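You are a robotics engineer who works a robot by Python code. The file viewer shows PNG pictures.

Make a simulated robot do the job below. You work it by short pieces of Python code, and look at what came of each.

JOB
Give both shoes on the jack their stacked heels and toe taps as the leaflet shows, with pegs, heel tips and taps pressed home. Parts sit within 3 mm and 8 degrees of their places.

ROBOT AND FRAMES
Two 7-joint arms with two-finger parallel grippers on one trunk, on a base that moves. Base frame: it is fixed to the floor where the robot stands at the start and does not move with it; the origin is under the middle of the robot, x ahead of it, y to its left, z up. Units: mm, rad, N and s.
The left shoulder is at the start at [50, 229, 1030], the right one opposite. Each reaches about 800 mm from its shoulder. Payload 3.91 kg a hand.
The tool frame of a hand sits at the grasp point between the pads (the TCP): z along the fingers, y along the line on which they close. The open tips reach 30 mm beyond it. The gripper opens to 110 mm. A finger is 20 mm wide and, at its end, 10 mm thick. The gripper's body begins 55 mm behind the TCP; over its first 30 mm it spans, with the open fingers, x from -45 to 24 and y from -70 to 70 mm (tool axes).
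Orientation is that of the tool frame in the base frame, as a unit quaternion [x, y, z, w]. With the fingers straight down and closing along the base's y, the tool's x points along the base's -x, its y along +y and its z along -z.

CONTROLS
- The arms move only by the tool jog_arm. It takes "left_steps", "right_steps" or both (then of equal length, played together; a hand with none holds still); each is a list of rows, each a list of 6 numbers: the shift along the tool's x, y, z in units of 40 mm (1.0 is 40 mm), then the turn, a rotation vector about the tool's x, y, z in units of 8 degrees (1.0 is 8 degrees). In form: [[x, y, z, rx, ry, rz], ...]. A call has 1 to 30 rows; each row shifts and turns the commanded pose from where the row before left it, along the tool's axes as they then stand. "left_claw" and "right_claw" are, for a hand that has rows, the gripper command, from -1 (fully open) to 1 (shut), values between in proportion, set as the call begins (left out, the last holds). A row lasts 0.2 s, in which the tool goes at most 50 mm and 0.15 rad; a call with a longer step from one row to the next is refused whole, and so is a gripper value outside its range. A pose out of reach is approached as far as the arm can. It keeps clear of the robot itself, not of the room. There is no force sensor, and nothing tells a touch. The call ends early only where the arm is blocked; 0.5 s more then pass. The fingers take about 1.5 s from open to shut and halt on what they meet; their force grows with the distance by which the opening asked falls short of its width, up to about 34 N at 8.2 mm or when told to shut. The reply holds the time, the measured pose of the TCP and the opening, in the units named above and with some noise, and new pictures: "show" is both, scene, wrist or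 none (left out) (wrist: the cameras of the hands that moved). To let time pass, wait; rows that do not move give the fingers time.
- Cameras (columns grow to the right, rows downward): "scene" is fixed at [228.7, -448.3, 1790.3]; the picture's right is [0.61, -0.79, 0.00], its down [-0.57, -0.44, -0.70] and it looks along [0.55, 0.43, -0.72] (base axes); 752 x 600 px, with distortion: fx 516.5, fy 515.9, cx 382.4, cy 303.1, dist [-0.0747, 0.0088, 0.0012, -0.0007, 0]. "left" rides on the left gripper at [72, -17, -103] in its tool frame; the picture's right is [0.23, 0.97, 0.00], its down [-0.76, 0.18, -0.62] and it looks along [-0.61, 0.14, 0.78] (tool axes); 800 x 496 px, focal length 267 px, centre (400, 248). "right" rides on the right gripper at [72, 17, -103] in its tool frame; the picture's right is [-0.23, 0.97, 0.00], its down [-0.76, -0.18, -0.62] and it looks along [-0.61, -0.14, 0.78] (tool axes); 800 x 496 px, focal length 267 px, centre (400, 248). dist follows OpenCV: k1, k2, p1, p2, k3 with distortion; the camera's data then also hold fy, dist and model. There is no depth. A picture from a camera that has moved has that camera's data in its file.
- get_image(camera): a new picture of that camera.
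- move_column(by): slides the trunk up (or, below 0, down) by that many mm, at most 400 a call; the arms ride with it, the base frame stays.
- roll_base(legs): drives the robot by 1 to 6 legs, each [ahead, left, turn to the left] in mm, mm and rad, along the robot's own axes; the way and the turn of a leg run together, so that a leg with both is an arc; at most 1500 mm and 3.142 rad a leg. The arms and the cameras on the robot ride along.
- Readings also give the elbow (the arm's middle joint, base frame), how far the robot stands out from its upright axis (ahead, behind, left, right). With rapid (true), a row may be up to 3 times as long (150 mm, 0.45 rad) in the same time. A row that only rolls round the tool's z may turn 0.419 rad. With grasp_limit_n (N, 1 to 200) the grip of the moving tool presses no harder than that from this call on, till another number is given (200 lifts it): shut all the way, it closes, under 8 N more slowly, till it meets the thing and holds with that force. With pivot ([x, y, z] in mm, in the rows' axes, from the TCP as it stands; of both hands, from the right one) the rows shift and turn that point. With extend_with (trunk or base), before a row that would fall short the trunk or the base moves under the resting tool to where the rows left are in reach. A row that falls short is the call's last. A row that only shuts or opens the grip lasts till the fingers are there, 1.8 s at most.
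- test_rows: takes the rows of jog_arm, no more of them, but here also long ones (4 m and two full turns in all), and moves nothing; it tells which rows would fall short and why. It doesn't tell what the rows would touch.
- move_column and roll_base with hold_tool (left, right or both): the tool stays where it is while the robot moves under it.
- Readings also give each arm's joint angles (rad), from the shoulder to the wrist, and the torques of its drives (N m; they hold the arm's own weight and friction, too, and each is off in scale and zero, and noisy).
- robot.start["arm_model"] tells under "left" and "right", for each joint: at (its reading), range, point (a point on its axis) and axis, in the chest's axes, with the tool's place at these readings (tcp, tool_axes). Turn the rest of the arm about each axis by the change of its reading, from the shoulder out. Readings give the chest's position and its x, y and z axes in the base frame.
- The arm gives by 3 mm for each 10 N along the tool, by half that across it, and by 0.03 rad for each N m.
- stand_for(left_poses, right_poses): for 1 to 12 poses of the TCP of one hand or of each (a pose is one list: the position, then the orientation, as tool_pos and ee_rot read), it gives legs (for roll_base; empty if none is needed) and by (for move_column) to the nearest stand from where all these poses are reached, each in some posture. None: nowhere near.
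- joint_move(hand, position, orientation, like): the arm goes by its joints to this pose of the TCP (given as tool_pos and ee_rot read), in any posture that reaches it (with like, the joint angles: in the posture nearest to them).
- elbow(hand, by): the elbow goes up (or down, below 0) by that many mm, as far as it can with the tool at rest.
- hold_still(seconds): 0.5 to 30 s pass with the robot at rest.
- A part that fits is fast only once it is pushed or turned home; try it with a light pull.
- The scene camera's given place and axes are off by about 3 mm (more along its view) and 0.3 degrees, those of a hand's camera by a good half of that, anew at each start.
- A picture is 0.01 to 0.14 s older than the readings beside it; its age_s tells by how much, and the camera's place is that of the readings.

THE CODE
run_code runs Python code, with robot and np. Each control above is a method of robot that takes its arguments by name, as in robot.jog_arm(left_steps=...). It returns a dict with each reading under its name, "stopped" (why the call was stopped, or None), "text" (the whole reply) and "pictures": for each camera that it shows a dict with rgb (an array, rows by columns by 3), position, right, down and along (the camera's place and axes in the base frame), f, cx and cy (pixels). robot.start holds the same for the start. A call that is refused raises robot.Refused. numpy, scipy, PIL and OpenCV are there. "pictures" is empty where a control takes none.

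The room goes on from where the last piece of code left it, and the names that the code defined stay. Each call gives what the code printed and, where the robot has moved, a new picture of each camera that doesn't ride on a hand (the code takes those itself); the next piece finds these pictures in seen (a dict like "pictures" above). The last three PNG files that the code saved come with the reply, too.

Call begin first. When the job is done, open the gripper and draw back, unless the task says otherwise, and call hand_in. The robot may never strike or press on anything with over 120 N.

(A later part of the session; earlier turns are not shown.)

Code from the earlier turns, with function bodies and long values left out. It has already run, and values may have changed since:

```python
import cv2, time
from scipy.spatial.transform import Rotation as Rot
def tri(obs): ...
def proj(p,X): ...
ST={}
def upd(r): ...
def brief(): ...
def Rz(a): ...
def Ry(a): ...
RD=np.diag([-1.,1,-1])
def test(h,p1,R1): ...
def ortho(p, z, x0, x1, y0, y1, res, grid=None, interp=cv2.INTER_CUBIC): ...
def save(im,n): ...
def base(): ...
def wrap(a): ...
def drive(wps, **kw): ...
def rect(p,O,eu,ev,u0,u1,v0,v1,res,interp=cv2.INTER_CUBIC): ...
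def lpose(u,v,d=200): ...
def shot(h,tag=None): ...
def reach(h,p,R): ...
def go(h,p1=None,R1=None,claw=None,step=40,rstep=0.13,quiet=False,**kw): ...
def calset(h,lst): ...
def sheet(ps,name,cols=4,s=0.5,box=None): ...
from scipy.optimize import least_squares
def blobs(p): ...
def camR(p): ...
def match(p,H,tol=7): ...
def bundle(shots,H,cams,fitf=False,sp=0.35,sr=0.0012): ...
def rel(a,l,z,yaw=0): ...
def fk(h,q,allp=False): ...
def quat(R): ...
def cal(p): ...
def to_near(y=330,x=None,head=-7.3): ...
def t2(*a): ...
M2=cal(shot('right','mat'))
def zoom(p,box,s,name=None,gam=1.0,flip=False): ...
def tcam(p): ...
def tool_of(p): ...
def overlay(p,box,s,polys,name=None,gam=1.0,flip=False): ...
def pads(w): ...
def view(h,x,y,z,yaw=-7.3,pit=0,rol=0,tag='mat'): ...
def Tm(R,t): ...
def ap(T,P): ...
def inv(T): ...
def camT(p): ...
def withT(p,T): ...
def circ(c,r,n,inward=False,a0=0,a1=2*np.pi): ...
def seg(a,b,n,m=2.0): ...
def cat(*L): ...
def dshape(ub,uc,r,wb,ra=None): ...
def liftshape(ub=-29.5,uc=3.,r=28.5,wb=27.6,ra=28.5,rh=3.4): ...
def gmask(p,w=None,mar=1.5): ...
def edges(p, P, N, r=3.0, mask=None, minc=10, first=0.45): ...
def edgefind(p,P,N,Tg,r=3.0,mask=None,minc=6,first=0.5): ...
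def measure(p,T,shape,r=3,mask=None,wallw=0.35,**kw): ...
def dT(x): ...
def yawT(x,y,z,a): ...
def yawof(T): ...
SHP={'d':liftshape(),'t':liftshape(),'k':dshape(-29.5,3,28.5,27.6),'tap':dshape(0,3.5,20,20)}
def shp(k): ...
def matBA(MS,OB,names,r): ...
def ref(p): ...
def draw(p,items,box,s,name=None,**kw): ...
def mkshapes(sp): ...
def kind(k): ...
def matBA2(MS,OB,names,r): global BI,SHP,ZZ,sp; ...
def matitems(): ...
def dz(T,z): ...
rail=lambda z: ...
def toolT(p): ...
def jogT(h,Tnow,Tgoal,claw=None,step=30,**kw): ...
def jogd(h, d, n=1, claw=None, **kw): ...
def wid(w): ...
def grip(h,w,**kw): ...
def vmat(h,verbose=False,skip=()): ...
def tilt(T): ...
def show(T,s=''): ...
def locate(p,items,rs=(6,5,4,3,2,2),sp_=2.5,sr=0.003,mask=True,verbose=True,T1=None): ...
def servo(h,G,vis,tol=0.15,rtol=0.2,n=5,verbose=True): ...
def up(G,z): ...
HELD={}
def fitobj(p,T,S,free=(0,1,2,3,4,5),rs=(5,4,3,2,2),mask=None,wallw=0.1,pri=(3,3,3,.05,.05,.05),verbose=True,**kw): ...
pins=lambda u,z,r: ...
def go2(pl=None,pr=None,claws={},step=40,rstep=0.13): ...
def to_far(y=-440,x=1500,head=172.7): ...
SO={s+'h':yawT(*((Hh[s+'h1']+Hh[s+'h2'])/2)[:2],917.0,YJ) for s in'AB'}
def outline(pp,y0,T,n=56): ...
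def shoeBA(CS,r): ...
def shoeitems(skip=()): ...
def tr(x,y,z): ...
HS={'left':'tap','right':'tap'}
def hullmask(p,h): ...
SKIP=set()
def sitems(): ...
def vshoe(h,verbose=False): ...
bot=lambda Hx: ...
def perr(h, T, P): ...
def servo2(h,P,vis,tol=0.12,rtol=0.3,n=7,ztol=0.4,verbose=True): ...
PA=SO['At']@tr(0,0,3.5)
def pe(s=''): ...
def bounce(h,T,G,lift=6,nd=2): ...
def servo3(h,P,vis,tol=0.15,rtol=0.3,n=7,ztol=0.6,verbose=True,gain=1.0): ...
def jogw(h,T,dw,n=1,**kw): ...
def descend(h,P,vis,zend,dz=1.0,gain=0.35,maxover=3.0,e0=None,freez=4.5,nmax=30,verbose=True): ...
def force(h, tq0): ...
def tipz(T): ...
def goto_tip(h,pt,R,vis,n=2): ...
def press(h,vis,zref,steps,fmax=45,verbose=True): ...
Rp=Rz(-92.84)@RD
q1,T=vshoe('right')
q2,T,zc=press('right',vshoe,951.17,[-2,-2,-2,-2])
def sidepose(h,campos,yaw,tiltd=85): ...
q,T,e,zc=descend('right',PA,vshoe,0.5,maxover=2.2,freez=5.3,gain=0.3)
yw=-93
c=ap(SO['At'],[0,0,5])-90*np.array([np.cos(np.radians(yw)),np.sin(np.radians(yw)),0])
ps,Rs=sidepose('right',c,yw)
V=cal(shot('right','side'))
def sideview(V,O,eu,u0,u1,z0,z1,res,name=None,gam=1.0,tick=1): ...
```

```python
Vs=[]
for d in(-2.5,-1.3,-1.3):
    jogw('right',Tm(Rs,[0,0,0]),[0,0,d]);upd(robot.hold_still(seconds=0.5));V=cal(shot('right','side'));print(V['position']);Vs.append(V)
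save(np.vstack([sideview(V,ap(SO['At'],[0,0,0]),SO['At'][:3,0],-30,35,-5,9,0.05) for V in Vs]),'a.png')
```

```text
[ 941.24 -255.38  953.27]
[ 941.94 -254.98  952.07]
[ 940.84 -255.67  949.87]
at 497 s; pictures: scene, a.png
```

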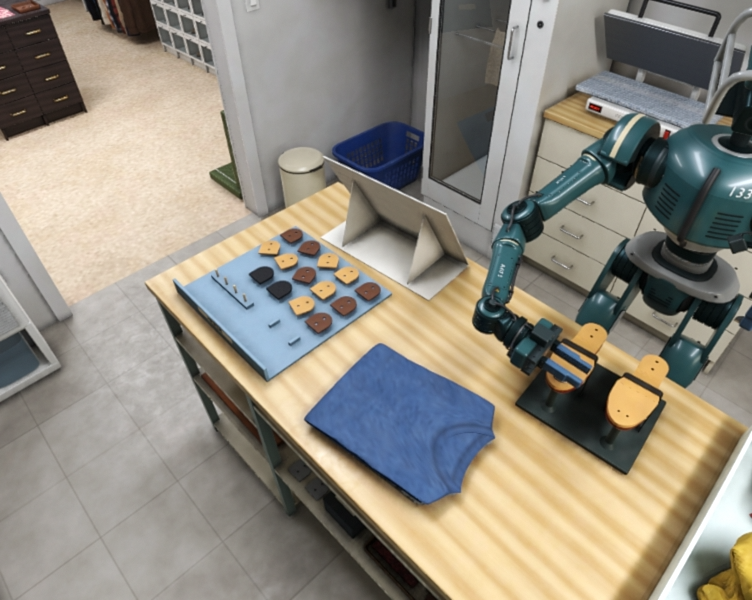

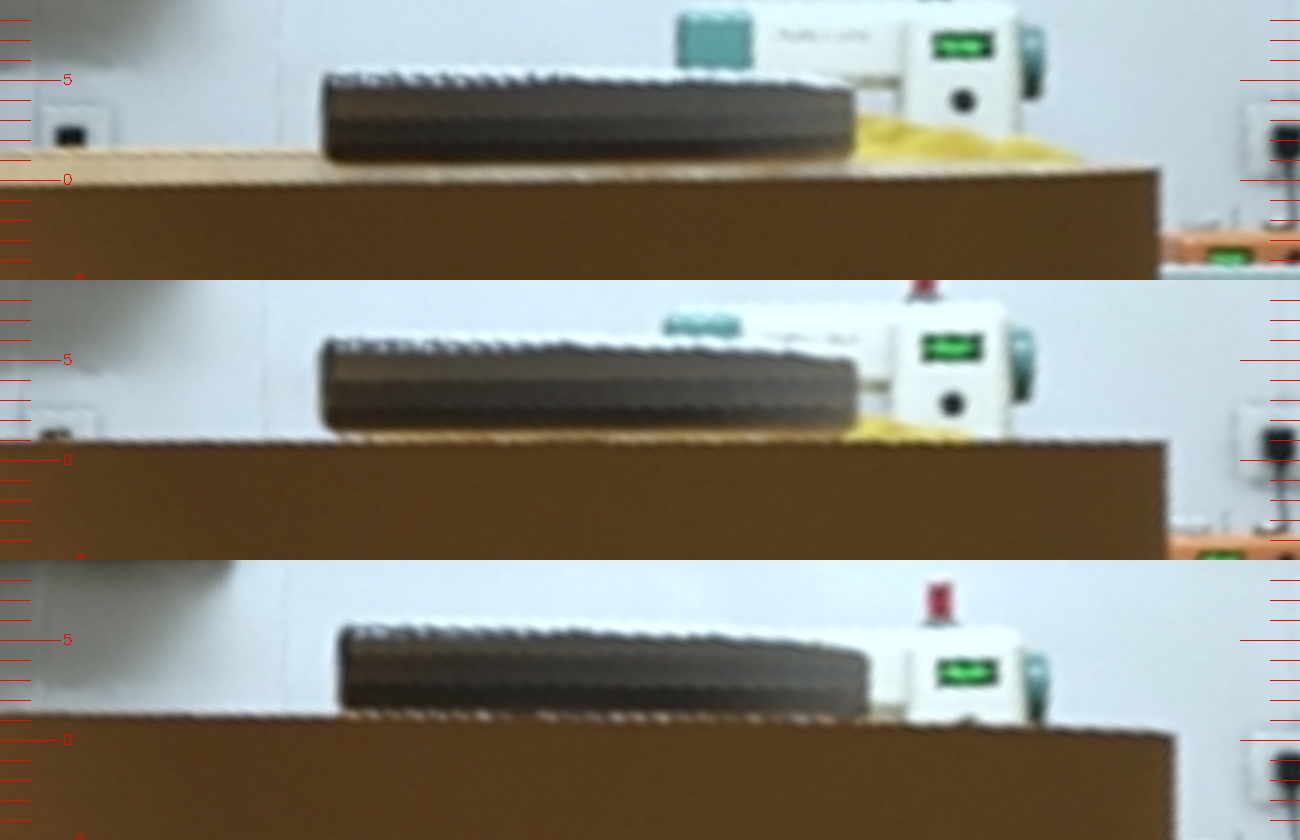

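```python
go('right',ps+[0,0,65],Rs,quiet=True);go('right',[935,-346,1060],Rp,quiet=True)
grip('right',0,grasp_limit_n=200)
q,T=goto_tip('right',ap(SO['At'],[0,0,20]),Rp,vshoe,1)
q,T=goto_tip('right',ap(SO['At'],[0,0,10]),Rp,vshoe,1);print(ST['right_joint torques'])
q,T,zc=press('right',vshoe,951.17,[4,3,8,8,8,6,4,4,4,4],fmax=57);print(ST['right_joint torques'],ST['stopped'])
if not ST['stopped']: jogw('right',T,[0,0,15-zc],8)
```

```text
[11.82, 0.7, 5.37, -1.02, -0.04, 0.02, 0.06]
  cmd 5.9 tip 5.70 F -1 xy [ 0.01 -0.  ] chest 1180.3
  cmd 2.9 tip 5.09 F 1 xy [0.08 0.11] chest 1180.4
  cmd -5.1 tip 4.87 F 13 xy [-0.    0.07] chest 1181.1
  cmd -13.1 tip 4.88 F 22 xy [0.04 0.09] chest 1180.1
  cmd -21.1 tip 4.82 F 31 xy [0.01 0.15] chest 1179.9
  cmd -27.1 tip 4.61 F 39 xy [-0.16  0.04] chest 1180.1
STOP stopped in row 1 (right hand): the arm was blocked; the commanded pose is now the measured one
  cmd -31.1 tip 5.12 F 3 xy [-5.63  0.98] chest 1180.8
  cmd -35.1 tip 4.96 F 10 xy [-5.73  0.93] chest 1181.0
  cmd -39.1 tip 4.99 F 15 xy [-5.76  1.04] chest 1180.7
  cmd -43.1 tip 5.03 F 21 xy [-5.75  1.1 ] chest 1180.7
[0.62, -1.22, -1.79, 1.35, 0.24, -0.17, 0.24] None
at 518 s; pictures: scene
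```

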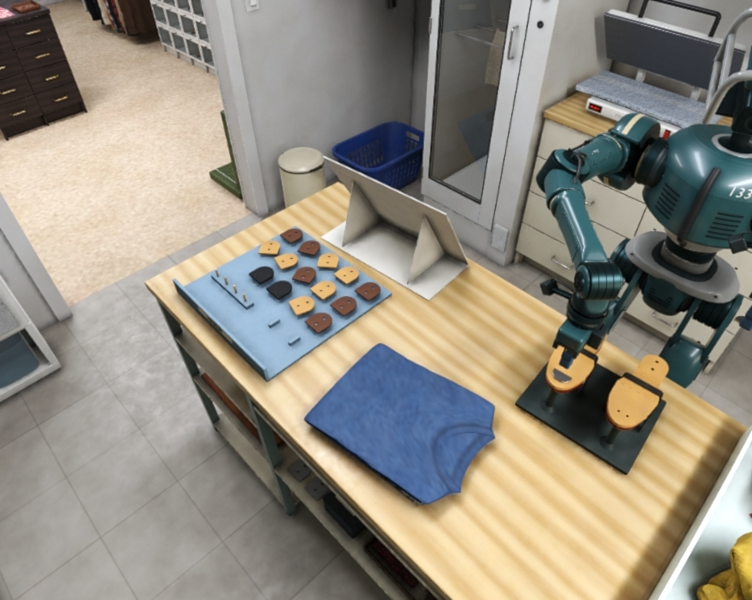

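```python
grip('right',33)
q,T=goto_tip('right',ap(SO['At'],[1.95,0,9]),Rp,vshoe,2)
q,T=goto_tip('right',ap(SO['At'],[1.95,0,2.0]),Rp,vshoe,1);print(ap(inv(SO['At']),ap(T,[0,0,30])))
print(grip('right',26),grip('right',0,grasp_limit_n=15));q1,T=vshoe('right');tq0=np.array(ST['right_joint torques']);z0=tipz(T);zc=0
print(ap(inv(SO['At']),ap(T,[0,0,30])))
for i in range(8):
    jogw('right',T,[0,0,1.1]);zc+=1.1;q2,T=vshoe('right');print('cmd %.1f rise %.2f'%(zc,tipz(T)-z0),force('right',tq0),ST['right_joint torques'][:4],ST['right_grip_width'])
    if tipz(T)-z0>1.8: break
save(np.hstack([draw(x,[(PA@tr(0,0,1),SHP['tapc'])],(345,130,455,250),6) for x in(q1,q2)]),'a.png')
```

```text
[2.25 0.31 1.52]
26.0 23.1
[1.5  0.14 1.35]
cmd 1.1 rise 0.06 [-0.24  0.35 -1.09] [12.67, 1.23, 6.03, -2.14] 23.1
cmd 2.2 rise 0.06 [ 2.    1.26 -3.11] [13.48, 1.05, 5.89, -1.88] 23.1
cmd 3.3 rise 0.02 [ 1.49  0.17 -4.47] [14.11, 0.86, 6.88, -1.94] 23.1
cmd 4.4 rise 4.66 [ 5.59  2.87 -0.95] [11.72, 0.98, 4.92, -1.03] 23.1
at 531 s; pictures: scene, a.png
```

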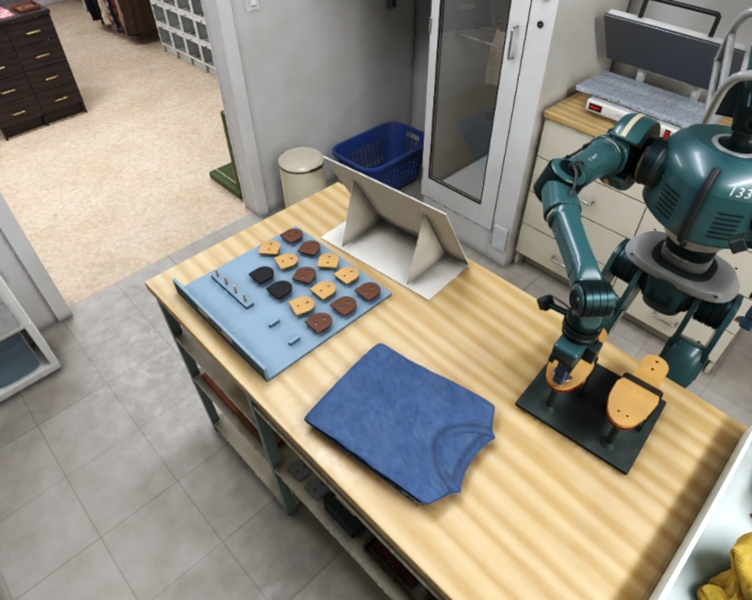

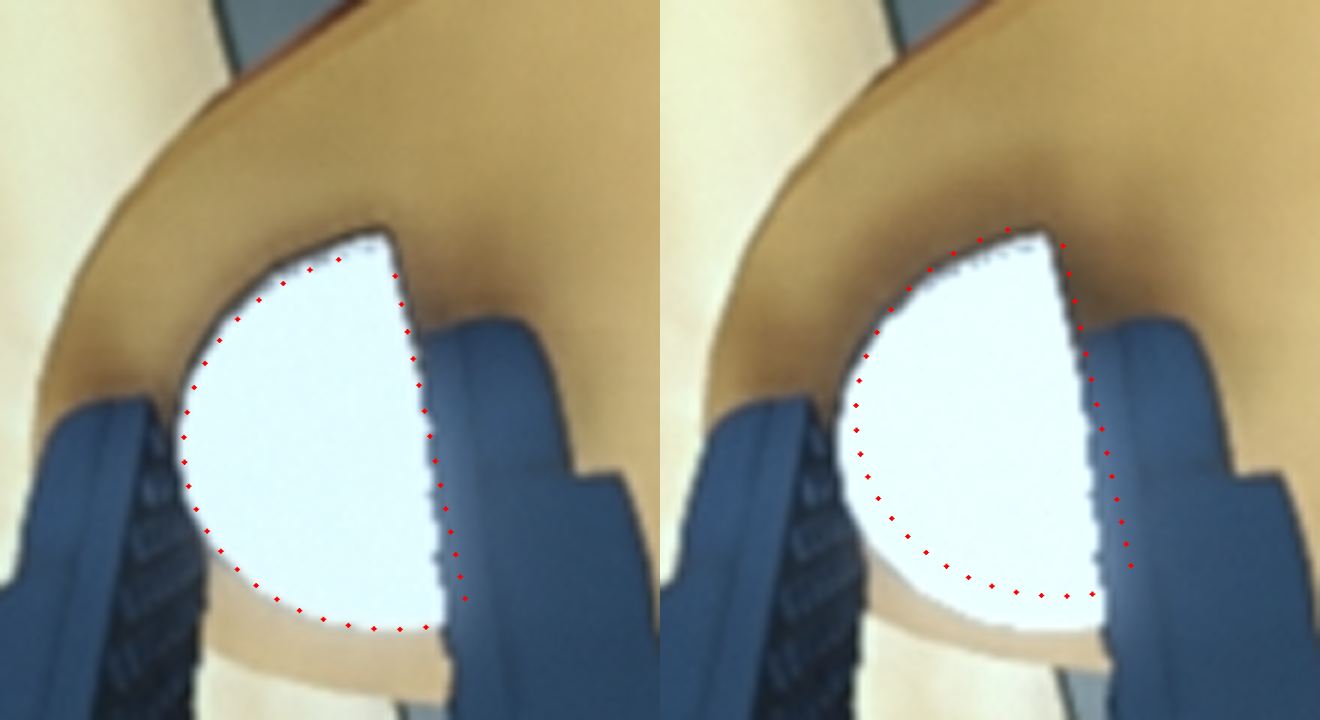

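```python
def reseat():
    global q,T,e,zc
    HS['right']='tapc'
    q,T,e,zc=descend('right',PA,vshoe,0.5,maxover=2.2,freez=5.3,gain=0.3,verbose=False);print('seated',e,zc)
    return e[2]<2.1
def pulltest(h,S,u=1.5,lim=1.8,nmax=8,z=1.8):
    q,T=vshoe(h);jogw(h,T,[0,0,8])
    for i in range(5):
        q,T=goto_tip(h,ap(S,[u,0,z]),T[:3,:3],vshoe,1);l=ap(inv(S),ap(T,[0,0,30]))
        if abs(l[0]-u)<0.25 and l[2]<z+.7: break
        jogw(h,T,[0,0,6])
    print('free',l,grip(h,26),grip(h,0,grasp_limit_n=15));q1,T1=vshoe(h);T=T1;tq0=np.array(ST[h+'_joint torques']);z0=tipz(T);zc=0
    print('gripped',ap(inv(S),ap(T,[0,0,30])))
    for i in range(nmax):
        jogw(h,T,[0,0,1.1]);zc+=1.1;q2,T=vshoe(h);print('  cmd %.1f rise %.2f'%(zc,tipz(T)-z0),force(h,tq0),ST[h+'_grip_width'])
        if tipz(T)-z0>lim: break
    return q1,q2,tipz(T)-z0
HELD['right']=inv(toolT(q1))@PA@tr(0,0,1.4)
if reseat():
    grip('right',32);HS['right']=None
    q1,q2,rise=pulltest('right',SO['At'])
```

```text
seated [ 0.41 -0.38  1.67] -1.2557487439976036
free [1.47 0.46 2.14] 30.7 22.9
gripped [1.54 0.49 2.16]
  cmd 1.1 rise 0.98 [-0.13 -0.67 -0.14] 22.9
  cmd 2.2 rise 2.00 [-0.27 -0.94 -0.72] 22.9
at 547 s; pictures: scene
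```

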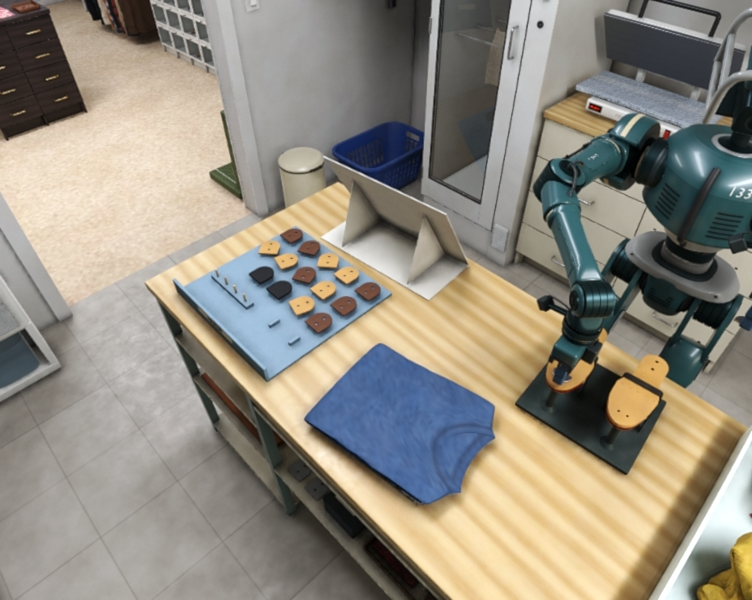

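```python
def presshome(h,pt,R,zref,over=26,top=5.0,verbose=False):
    grip(h,0,grasp_limit_n=200)
    q,T=goto_tip(h,np.asarray(pt)+[0,0,top+5],R,vshoe,2)
    q,T,zc=press(h,vshoe,zref,[4,3,over/3,over/3,over/3],fmax=45,verbose=True)
    jogw(h,T,[0,0,top+8-zc],8);return q,T
HELD['right']=inv(toolT(q1))@PA@tr(0,0,1.4)
if reseat():
    grip('right',32);HS['right']=None;jogw('right',T,[0,0,12],2)
    presshome('right',ap(SO['At'],[0,0,0]),Rp,951.17,over=24)
    grip('right',33)
    q1,q2,rise=pulltest('right',SO['At'],lim=0.8,nmax=3)
```

```text
seated [0.14 0.08 1.39] -1.6686224982630726
  cmd 6.4 tip 6.03 F 0 xy [0.11 0.  ] chest 1180.6
  cmd 3.4 tip 4.95 F 2 xy [ 0.12 -0.03] chest 1180.7
  cmd -4.6 tip 4.99 F 13 xy [0.15 0.04] chest 1180.8
  cmd -12.6 tip 5.09 F 24 xy [0.2  0.11] chest 1181.3
  cmd -20.6 tip 5.03 F 32 xy [0.12 0.06] chest 1179.5
free [1.29 0.15 2.44] 26.0 23.0
gripped [1.7  0.21 2.39]
  cmd 1.1 rise 0.09 [-0.41 -0.35 -3.9 ] 23.0
  cmd 2.2 rise 0.03 [-3.7  -1.63 -4.79] 23.0
  cmd 3.3 rise 2.15 [-0.33 -0.93 -0.87] 23.0
at 582 s; pictures: scene
```

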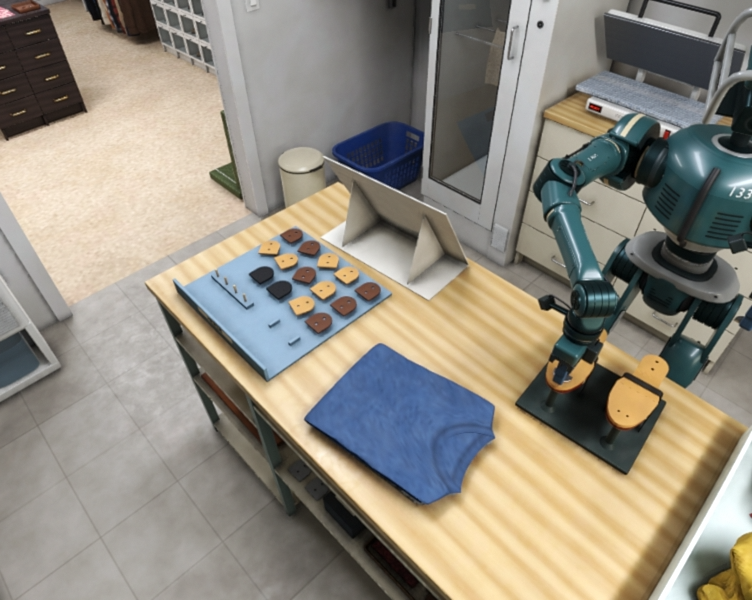

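```python
HELD['right']=inv(toolT(q1))@PA@tr(0,0,1.4)
if reseat():
    grip('right',32);HS['right']=None;jogw('right',T,[0,0,12],2)
    presshome('right',ap(SO['At'],[0,0,0]),Rp,951.17,over=27)
    jogw('right',T,[0,0,30],2);q,T=vshoe('right');draw(q,[(PA@tr(0,0,1),SHP['tapc'])],(320,90,480,250),4,'a.png')
    go('right',[960,-320,1080],quiet=True);go('right',[1080,-220,1150],Rz(-5)@RD);go('right',*rel(380,-260,1170,-90))
GB=SO['Bt']@tr(0,0,3.5)@inv(HELD['left']);show(GB);brief()
```

```text
seated [-0.47  0.4   1.06] -1.5259117904092996
  cmd 5.6 tip 5.55 F 0 xy [-0.04 -0.16] chest 1178.7
  cmd 2.6 tip 4.79 F 3 xy [-0.08 -0.16] chest 1178.8
  cmd -6.4 tip 4.90 F 14 xy [-0.17 -0.07] chest 1180.9
  cmd -15.4 tip 4.81 F 26 xy [-0.2  -0.04] chest 1179.9
  cmd -24.4 tip 4.89 F 37 xy [-0.06  0.13] chest 1180.3
right at [1079.4 -218.4 1146.9] err [-0.6  1.6 -3.1] rot err deg 0.55 w 0.0
right at [1157.7 -134.7 1172. ] err [ 0.91 -1.06  2.  ] rot err deg 0.42 w 0.0
 pos [ 928.57 -479.29  981.9 ] yaw 87.06 tilt [-0.02 -0.15]
t 609.9 base [1498.5, -441.5, 3.013] chest [1499.7, -440.2, 1177.0] out [436.0, 295.0, 515.0, 547.0] stop None
  left [1096.4, -589.6, 1170.4] [0.749, 0.662, -0.002, -0.002] w 23.0 q [1.988, 0.867, -1.466, 1.943, -1.155, 1.854, -0.417] el [1198.4, -855.7, 1266.8]
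  right [1157.7, -134.7, 1172.0] [-0.658, 0.753, -0.001, 0.001] w 0.0 q [2.021, 1.023, -1.497, 1.936, -1.169, 1.906, -0.572] el [1352.2, 69.0, 1256.9]
at 610 s; pictures: scene, a.png
```

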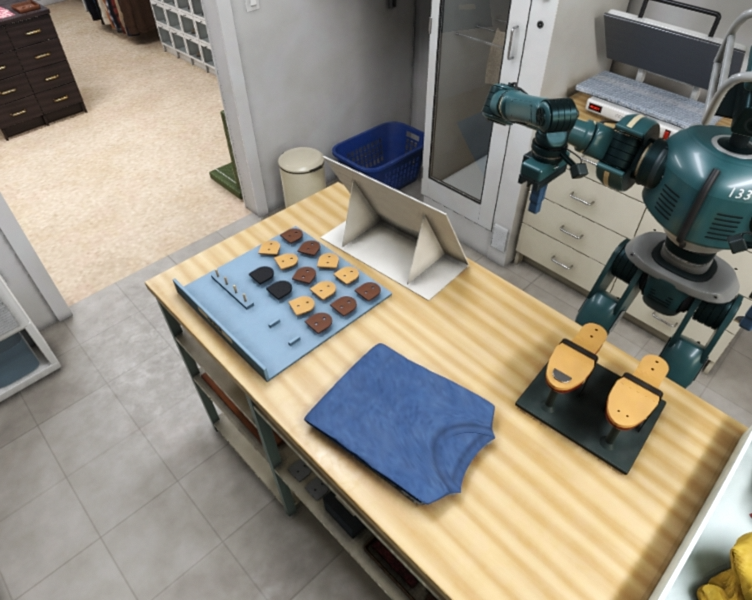

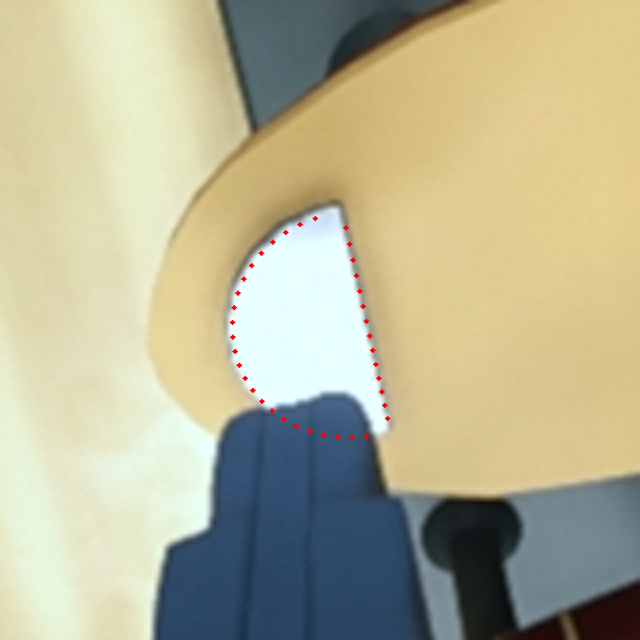

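```python
PB=SO['Bt']@tr(0,0,3.5)
go('left',[1030,-580,1120],Rz(-5)@RD)
print(test('left',up(GB,40)[:3,3],GB[:3,:3])['text'])
if reach('left',up(GB,40)[:3,3],GB[:3,:3]):
    go('left',up(GB,40)[:3,3],GB[:3,:3])
    q,T=vshoe('left',True)
    Hn=fitobj(tcam(q),HELD['left'],SHP['tapc'],free=(0,1,5),rs=(2.5,2,2),mask=gmask(q,mar=0))
    q,T=servo3('left',PB@tr(0,0,12),vshoe,verbose=2,tol=0.4,n=4,gain=.5)
    draw(q,sitems()+[(T@HELD['left'],SHP['tapc'])],(0,0,600,300),2.4,'a.png')
    draw(tcam(q),[(HELD['left'],SHP['tapc'])],(360,145,440,240),7,'b.png')
```

```text
left at [1031.5 -579.8 1117.9] err [ 1.5  0.2 -2.1] rot err deg 0.26 w 23.0
every row is in reach
left at [ 928.2 -478.1 1021.5] err [-0.37  1.19 -0.4 ] rot err deg 0.29 w 23.0
locate: n 136 med px 0.14 shift [-0.44  1.53 -1.39] rot [ 0.02 -0.11 -0.04]
fitobj n 21 med px 0.16 d [ 0.47 -0.37  0.  ] [ 0.    0.   -0.06]
   0 [-0.18 -0.44 27.84] [-0.29  0.24 -0.23] fit 137 0.17
   1 [0.03 0.5  0.71] [-0.15  0.09 -0.14] fit 103 0.13
   2 [ 0.45  0.1  -0.62] [-0.12  0.15 -0.16] fit 101 0.15
   3 [ 0.01 -0.03  0.52] [-0.09  0.04 -0.08] fit 101 0.17
servo left iters 3 err [ 0.01 -0.03  0.52] rot [-0.09  0.04 -0.08] fit n 101 px 0.17
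at 622 s; pictures: scene, a.png, b.png
```

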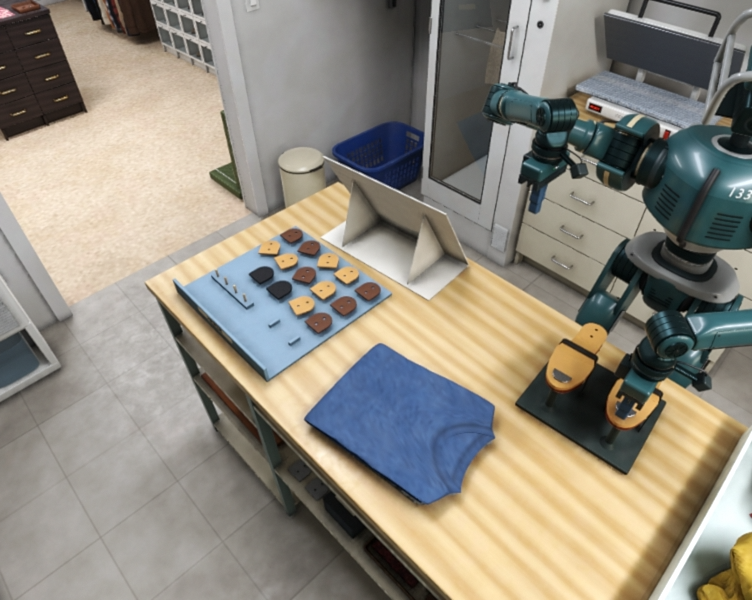

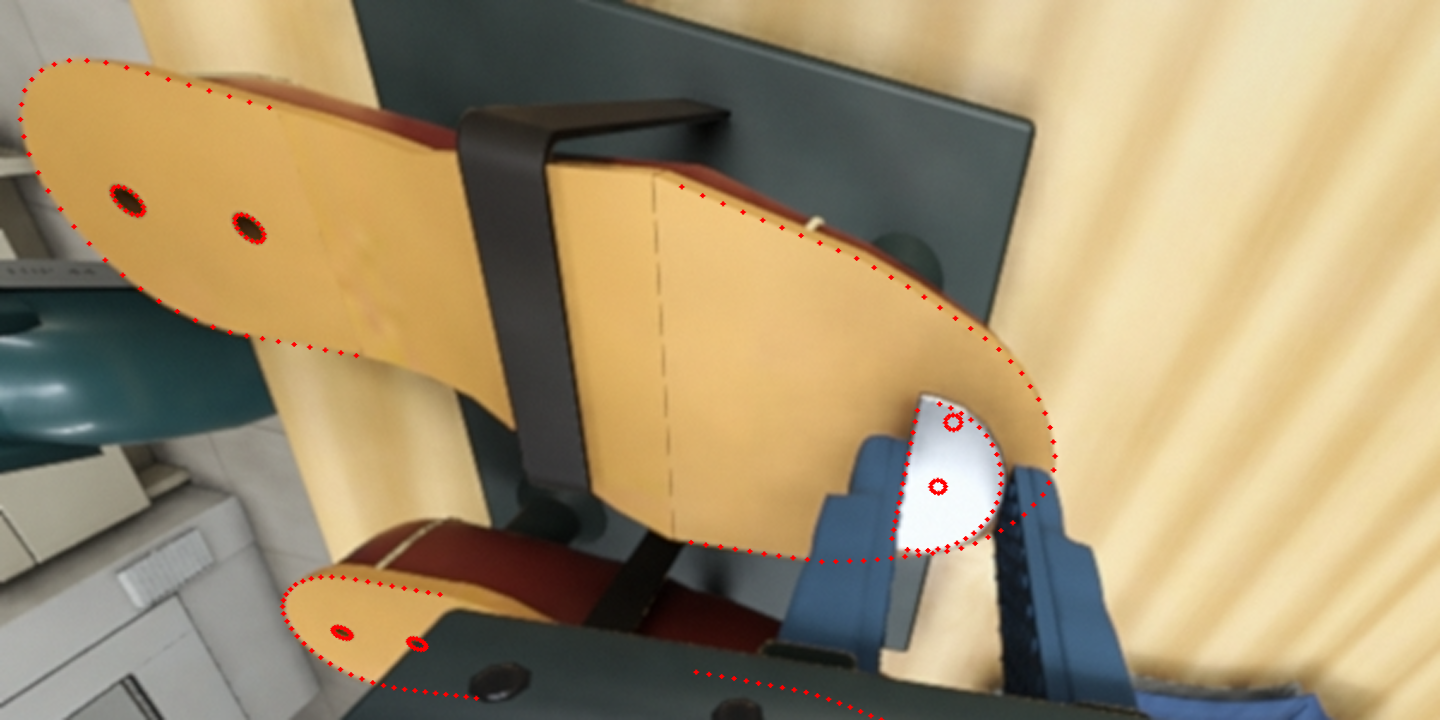

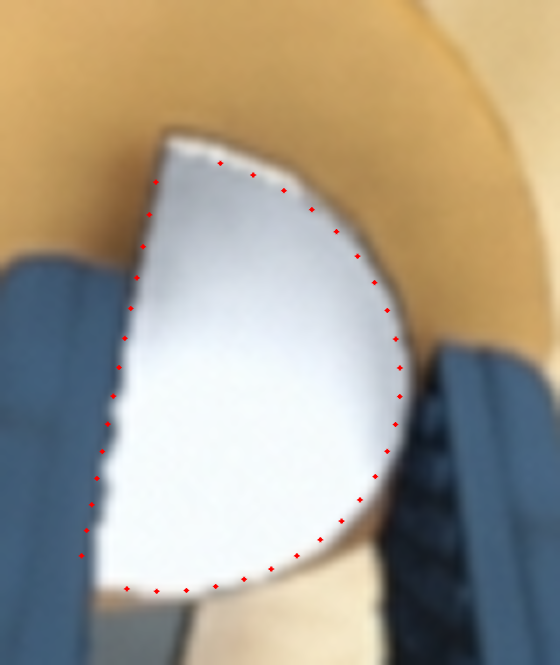

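```python
HELD['left']=HELD['left']@tr(0.3,0,0)
q,T,e,zc=descend('left',PB,vshoe,0.0,maxover=2.4,freez=5.3,gain=0.3)
```

```text
cmd z 11.5 [-0.8  -0.54 10.73] [-0.12  0.11 -0.12] [16.82, 0.2, 5.92, -1.68] 23.0
cmd z 10.5 [-0.01  0.06  9.71] [-0.09  0.08 -0.13] [16.96, 0.38, 5.76, -1.72] 23.0
cmd z 9.5 [-0.05  0.11  8.59] [-0.16  0.08 -0.13] [16.83, 0.18, 5.75, -1.68] 23.0
cmd z 8.5 [-0.03  0.07  8.65] [-0.16  0.08 -0.14] [16.75, 0.27, 5.63, -1.83] 23.0
cmd z 7.5 [-0.13  0.32  7.65] [-0.43  0.02 -0.12] [17.27, -0.06, 5.79, -1.59] 23.0
cmd z 6.5 [-0.06  0.29  6.46] [-0.42  0.04 -0.13] [16.93, 0.2, 5.78, -1.88] 23.0
cmd z 5.5 [-0.18  0.14  5.2 ] [-0.38  0.06 -0.15] [16.79, 0.31, 5.7, -1.77] 23.0
cmd z 4.5 [-0.17  0.04  3.97] [-0.34  0.07 -0.16] [16.86, 0.4, 5.75, -1.77] 23.0
cmd z 3.5 [-0.08  0.07  2.93] [-0.3   0.07 -0.16] [16.89, 0.05, 5.68, -1.77] 23.0
cmd z 2.5 [ 0.   -0.02  1.73] [-0.28  0.11 -0.18] [17.03, -0.1, 5.95, -1.74] 23.0
cmd z 1.5 [-0.55  0.27  1.68] [-0.28  0.1  -0.16] [15.87, 0.09, 5.21, -1.55] 22.3
cmd z 0.5 [-0.6   0.29  1.71] [-0.3   0.08 -0.15] [15.79, 0.15, 5.25, -1.83] 22.3
cmd z -0.5 [-0.6   0.28  1.72] [-0.37  0.   -0.16] [14.84, 0.22, 4.62, -1.46] 22.3
cmd z -1.5 [-0.56  0.21  1.61] [-0.28 -0.02 -0.15] [13.08, 0.05, 3.92, -0.89] 22.3
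at 635 s; pictures: scene
```

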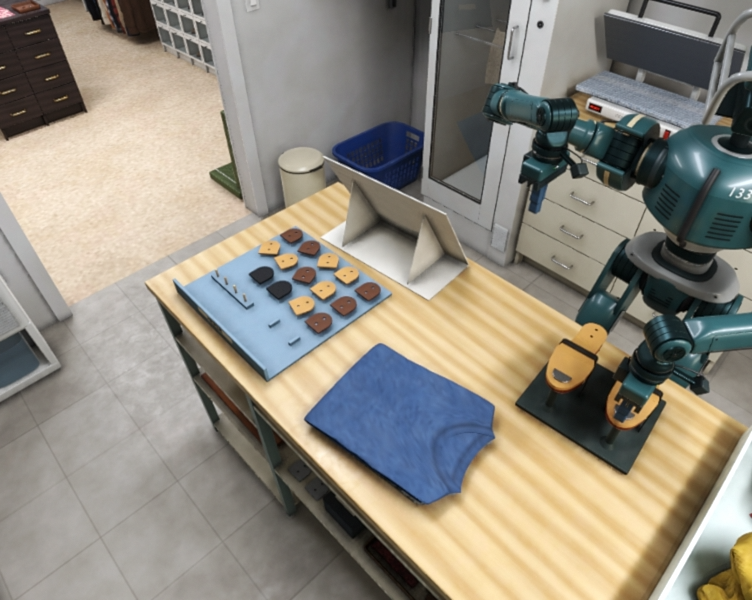

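```python
jogw('left',T,[0,0,2]);grip('left',32);HS['left']=None;jogw('left',T,[0,0,13],2);SKIP.add('BtH')
RpB=Rz(87.16)@RD
presshome('left',ap(SO['Bt'],[0,0,0]),RpB,951.17,over=27)
jogw('left',T,[0,0,30],2);q,T=vshoe('left');draw(q,[(PB@tr(0,0,1),SHP['tapc'])],(320,90,480,250),4,'a.png')
go('left',[960,-520,1080],quiet=True);go('left',[1060,-600,1150],Rz(-5)@RD,quiet=True);go('left',*rel(380,200,1170,90));brief()
```

```text
cmd 6.5 tip 6.15 F -1 xy [0.02 0.01] chest 1178.4
  cmd 3.5 tip 4.90 F 2 xy [0.06 0.05] chest 1178.4
  cmd -5.5 tip 4.84 F 18 xy [0.1  0.09] chest 1178.7
  cmd -14.5 tip 4.74 F 33 xy [0.06 0.15] chest 1178.7
  cmd -23.5 tip 4.81 F 49 xy [-0.1   0.07] chest 1179.2
left at [1096.8 -589.8 1170.5] err [-0.73  0.2   0.5 ] rot err deg 0.41 w 0.0
t 659.4 base [1498.5, -441.5, 3.013] chest [1499.9, -440.0, 1179.3] out [436.0, 295.0, 515.0, 547.0] stop None
  left [1096.8, -589.8, 1170.5] [0.752, 0.659, -0.003, 0.0] w 0.0 q [2.016, 0.869, -1.499, 1.944, -1.145, 1.841, -0.429] el [1200.9, -856.3, 1273.0]
  right [1157.2, -134.9, 1172.1] [-0.658, 0.753, -0.001, 0.002] w 0.0 q [2.018, 1.026, -1.499, 1.941, -1.173, 1.902, -0.572] el [1356.2, 65.7, 1257.6]
at 659 s; pictures: scene, a.png
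```

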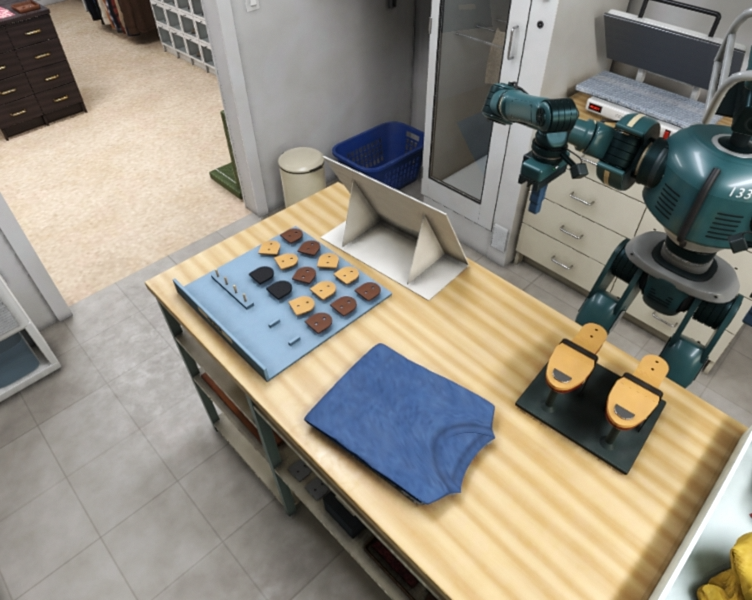

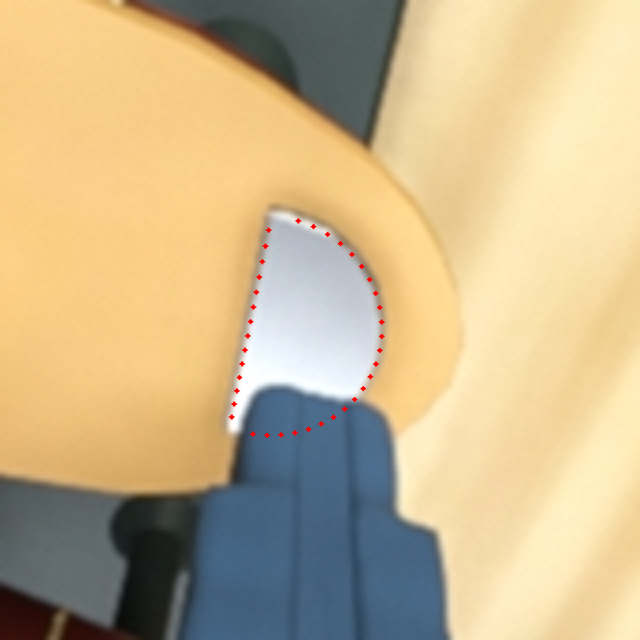

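```python
def to_near(y=330,x=None,head=-7.3):
    if x is None: x=311+0.128*(y-391)-8
    r=drive([(1700,base()[1]+40,172.7),(1770,880,None)])
    if r['stopped']: return r
    r=drive([(1600,1010,None),(700,1110,None),(270,1080,None)])
    if r['stopped']: return r
    r=drive([(None,None,-97.3),(None,None,head),(250,y+10,None)])
    if r['stopped']: return r
    return drive([(x,y,head)])
go2(rel(380,200,1170),rel(380,-200,1170),{'left':wid(60),'right':wid(60)})
r=to_near(500);brief()
def vmatq(h): return vmat(h,True)[0]
PV=[]
if not r['stopped']:
    for a in [(810,480,930,-7.3),(800,540,925,-7.3,-20),(790,480,925,-80,-10),(780,470,930,40,-25)]:
        m=view('right',*a)
        if m: PV.append(locate(m,matitems()))
    sheet(PV,'a.png',cols=2,s=1,box=(0,0,800,350))
```

```text
base [1784.2  889.4] head 171.8 stop None
base [ 263.1 1085.1] head 171.4 stop None
base [250.1 510.2] head -7.3 stop None
base [316.5 502.1] head -7.3 stop None
t 697.9 base [315.3, 498.1, -0.125] chest [316.5, 502.1, 1180.7] out [426.0, 295.0, 515.0, 516.0] stop None
  left [718.3, 651.3, 1171.0] [0.061, 0.998, -0.001, -0.003] w 60.2 q [1.976, 0.867, -1.456, 1.941, -1.154, 1.861, -1.984] el [617.3, 918.5, 1266.6]
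  right [668.5, 254.6, 1167.8] [0.063, 0.998, -0.002, 0.001] w 60.5 q [1.988, 0.871, -1.475, 1.948, -1.161, 1.848, -1.993] el [502.1, 18.4, 1270.6]
locate: n 331 med px 0.19 shift [ 0.43 -1.14  1.05] rot [ 0.01 -0.12 -0.06]
locate: n 728 med px 0.17 shift [-1.62 -0.45  0.28] rot [-0.1   0.06 -0.08]
locate: n 435 med px 0.22 shift [ 0.54 -0.15  0.91] rot [ 0.03 -0.15 -0.11]
locate: n 662 med px 0.18 shift [-0.07 -0.88  0.32] rot [-0.11 -0.02  0.11]
at 709 s; pictures: scene, a.png
```

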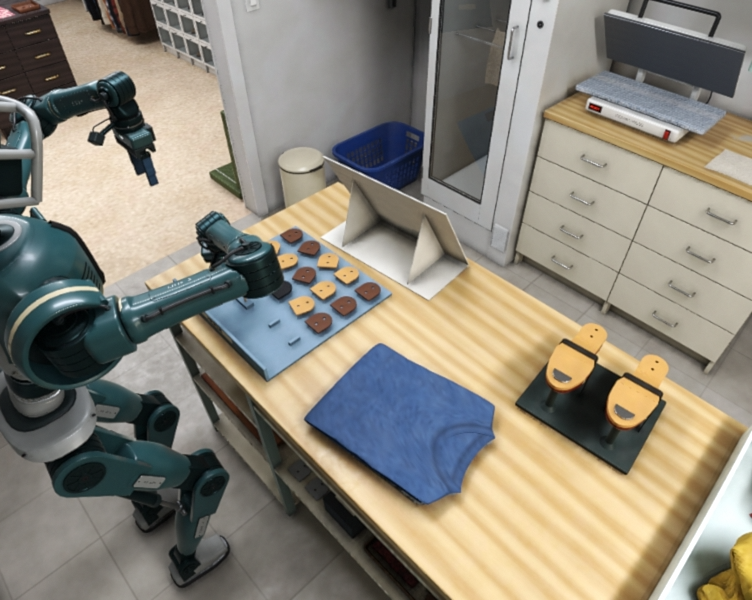

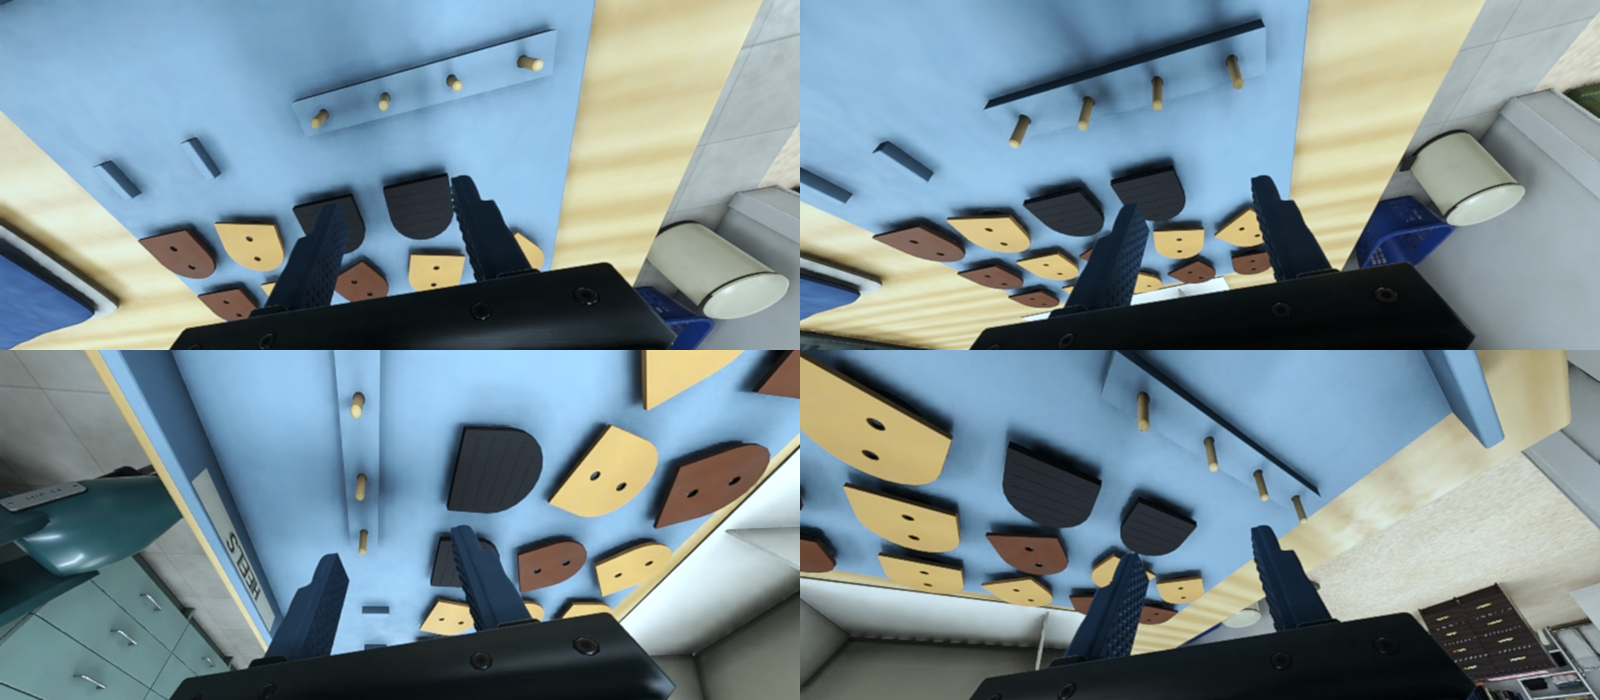

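```python
tops=[tri([(PV[1],*a),(PV[0],*b)]) for a,b in zip([(215,143),(283,125),(357,106),(438,85)],[(316,124),(383,106),(456,86),(537,66)])];print(tops)
def cylpts(p,T,r,z0,z1,n=10):
    a=T[:3,2];zs=np.linspace(z0,z1,n);C=T[:3,3]+zs[:,None]*a
    v=p['position']-C;v-=np.outer(v@a,a);D=np.linalg.norm(v,axis=1)[:,None];v/=D;s=np.cross(a,v);k=r/D
    N=np.vstack([sg*s*np.sqrt(1-k*k)+k*v for sg in(1,-1)]);return np.vstack([C,C])+r*N,N,np.tile(a,(2*n,1))
def fitcyl(views,T,r,z0,z1,free=(0,1,3,4),fitr=True,rs=(4,3,2,2),masks=None,pri=(3,3,3,.08,.08,.08),verbose=True,first=0.8):
    x=np.zeros(6);free=list(free);pri=np.array(pri,float);r0=r
    for rr in rs:
        M=[]
        for i,p in enumerate(views):
            P,N,Tg=cylpts(p,T@dT(x),r,z0,z1);ok,Q,n,st=edgefind(p,P,N,Tg,rr,None if masks is None else masks[i],first=first)
            if ok.sum()>3: M.append((p,ok,Q[ok],n[ok]))
        def f(y):
            z=np.zeros(6);z[free]=y[:-1];Tn=T@dT(z)
            return np.concatenate([((proj(p,cylpts(p,Tn,y[-1],z0,z1)[0][ok])-Q)*n).sum(1)/.4 for p,ok,Q,n in M]+[y[:-1]/pri[free],[(y[-1]-r0)/(1 if fitr else .01)]])
        s=least_squares(f,np.r_[x[free],r],loss='soft_l1',f_scale=.7,x_scale='jac');x[free]=s.x[:-1];r=s.x[-1]
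    Tn=T@dT(x)
    if verbose: print('cyl',Tn[:3,3],'axis deg',np.degrees(Tn[:2,2]),'r %.2f'%r,'n',len(s.fun),'px %.2f'%(np.median(abs(s.fun))*.4))
    return Tn,r
PG={}
for i,(X,e) in enumerate(tops):
    PG[i],r=fitcyl(PV,tr(X[0],X[1],832),2.8,-8,8,masks=[gmask(p) for p in PV])
def pegpoly(T,r,zs): return [(ap(T,circ([0,0,z],r,20)[0]),(255,0,0),True) for z in zs]
a=overlay(PV[1],(200,40,460,160),6,sum([pegpoly(PG[i],2.8,(-10.4,12)) for i in PG],[]),'a.png')
q2_=ref(M2);save(sideview(q2_,[*PG[0][:2,3],821.6],[0.97,-0.25,0],-30,30,-12,32,0.06),'b.png')
```

```text
[(array([767.11, 438.89, 843.94]), [0.33, 0.33]), (array([772.81, 484.56, 844.31]), [0.18, 0.18]), (array([778.23, 530.29, 845.59]), [0.1, 0.1]), (array([784.57, 576.11, 845.82]), [0.17, 0.17])]
cyl [765.88 439.71 832.  ] axis deg [0.11 0.27] r 2.83 n 85 px 0.29
cyl [771.58 485.38 832.  ] axis deg [ 0.5  -0.05] r 2.84 n 85 px 0.27
cyl [777.36 530.7  832.  ] axis deg [-0.07 -0.24] r 2.79 n 85 px 0.28
cyl [783.69 576.12 832.  ] axis deg [1.3  0.15] r 2.84 n 65 px 0.40
at 709 s; pictures: a.png, b.png
```

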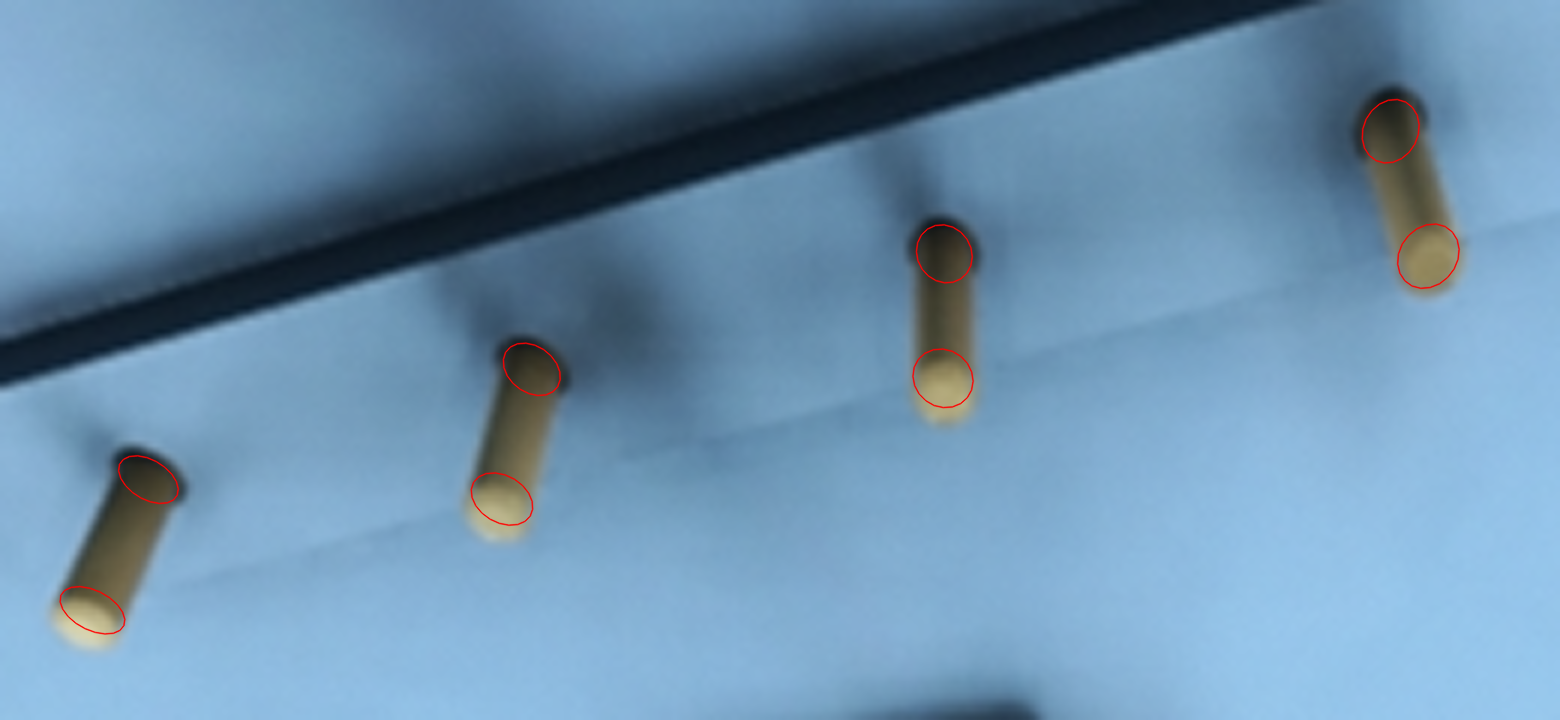

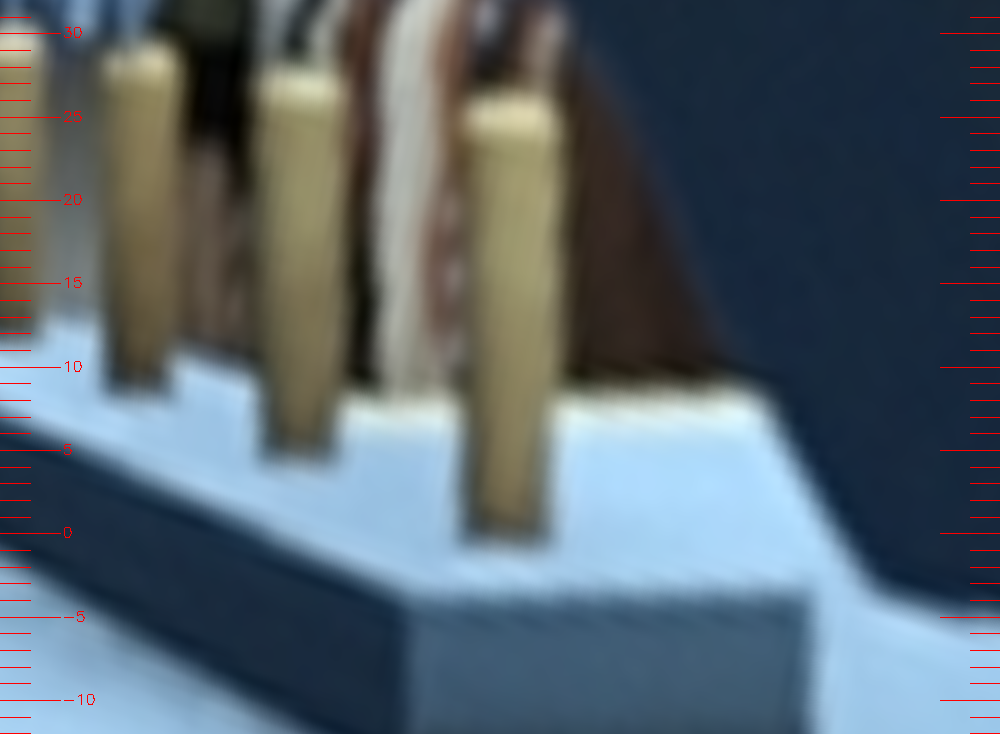

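```python
ab=np.polyfit(range(4),[PG[i][:2,3] for i in range(4)],1);PXY={i:ab[0]*i+ab[1] for i in range(4)};print(PXY)
PEGH=np.array([[x,y,z] for x in(-3,3) for y in(-3,3) for z in(0,36)],float)
def servoT(h,G,vis,tol=0.5,n=4,lift=5):
    for i in range(n):
        q,T=vis(h);e=G[:3,3]-T[:3,3];re=np.degrees(Rot.from_matrix(T[:3,:3].T@G[:3,:3]).magnitude())
        if (np.linalg.norm(e[:2])<tol and abs(e[2])<0.7 and re<0.6) or i==n-1: break
        if i==0: jogT(h,T,G)
        else:
            G2=T.copy();G2[:3,3]+=0.7*e
            if re>0.45:G2[:3,:3]=G[:3,:3]
            bounce(h,T,G2,lift)
    print('servo',h,'iters',i,'err',e,'rot %.2f'%re,'fit n %d px %.2f'%q['q']);return q,T
def pickpeg(h,i):
    G=Tm(Rz(-7.4)@RD,[*PXY[i],827.5+30])
    go(h,up(G,45)[:3,3],G[:3,:3],claw=wid(22),quiet=True,grasp_limit_n=200)
    q,T=servoT(h,up(G,26),vmat,tol=.8,n=3)
    q0,T=servoT(h,G,vmat)
    e=G[:3,3]-T[:3,3]
    if np.linalg.norm(e)>1.5: print('not closing');return
    print('w',grip(h,10),grip(h,0))
    q1,T=vmat(h);HELD[h]=inv(T)@yawT(*PXY[i],811.6,-7.4);HS[h]='peg';print('held',HELD[h][:3,3],np.degrees(HELD[h][:2,2]))
    jogw(h,T,[0,0,14],4);jogw(h,T,[0,0,36],2);q2,T=vmat(h)
    Hn,r=fitcyl([tcam(q2)],HELD[h],2.9,2.5,11,free=(1,),fitr=True,rs=(3,2,2));print('w',ST[h+'_grip_width'])
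    save(np.hstack([overlay(tcam(x),(365,150,435,230),7,pegpoly(HELD[h],2.9,(1,)),gam=.8) for x in(q0,q1,q2)]),h+'.png');return q2
qr=pickpeg('right',0)
```

```text
{0: array([765.75, 439.79]), 1: array([771.67, 485.25]), 2: array([777.59, 530.7 ]), 3: array([783.51, 576.16])}
servo right iters 1 err [-0.21  0.5  -0.06] rot 0.23 fit n 84 px 0.09
servo right iters 3 err [-0.27  0.39  0.04] rot 0.37 fit n 9 px 0.08
w 10.3 4.3
held [ 0.32  0.13 45.82] [0.04 0.23]
cyl [ 0.32  0.16 45.82] axis deg [0.04 0.23] r 2.90 n 12 px 0.10
w 4.3
at 723 s; pictures: scene, right.png
```

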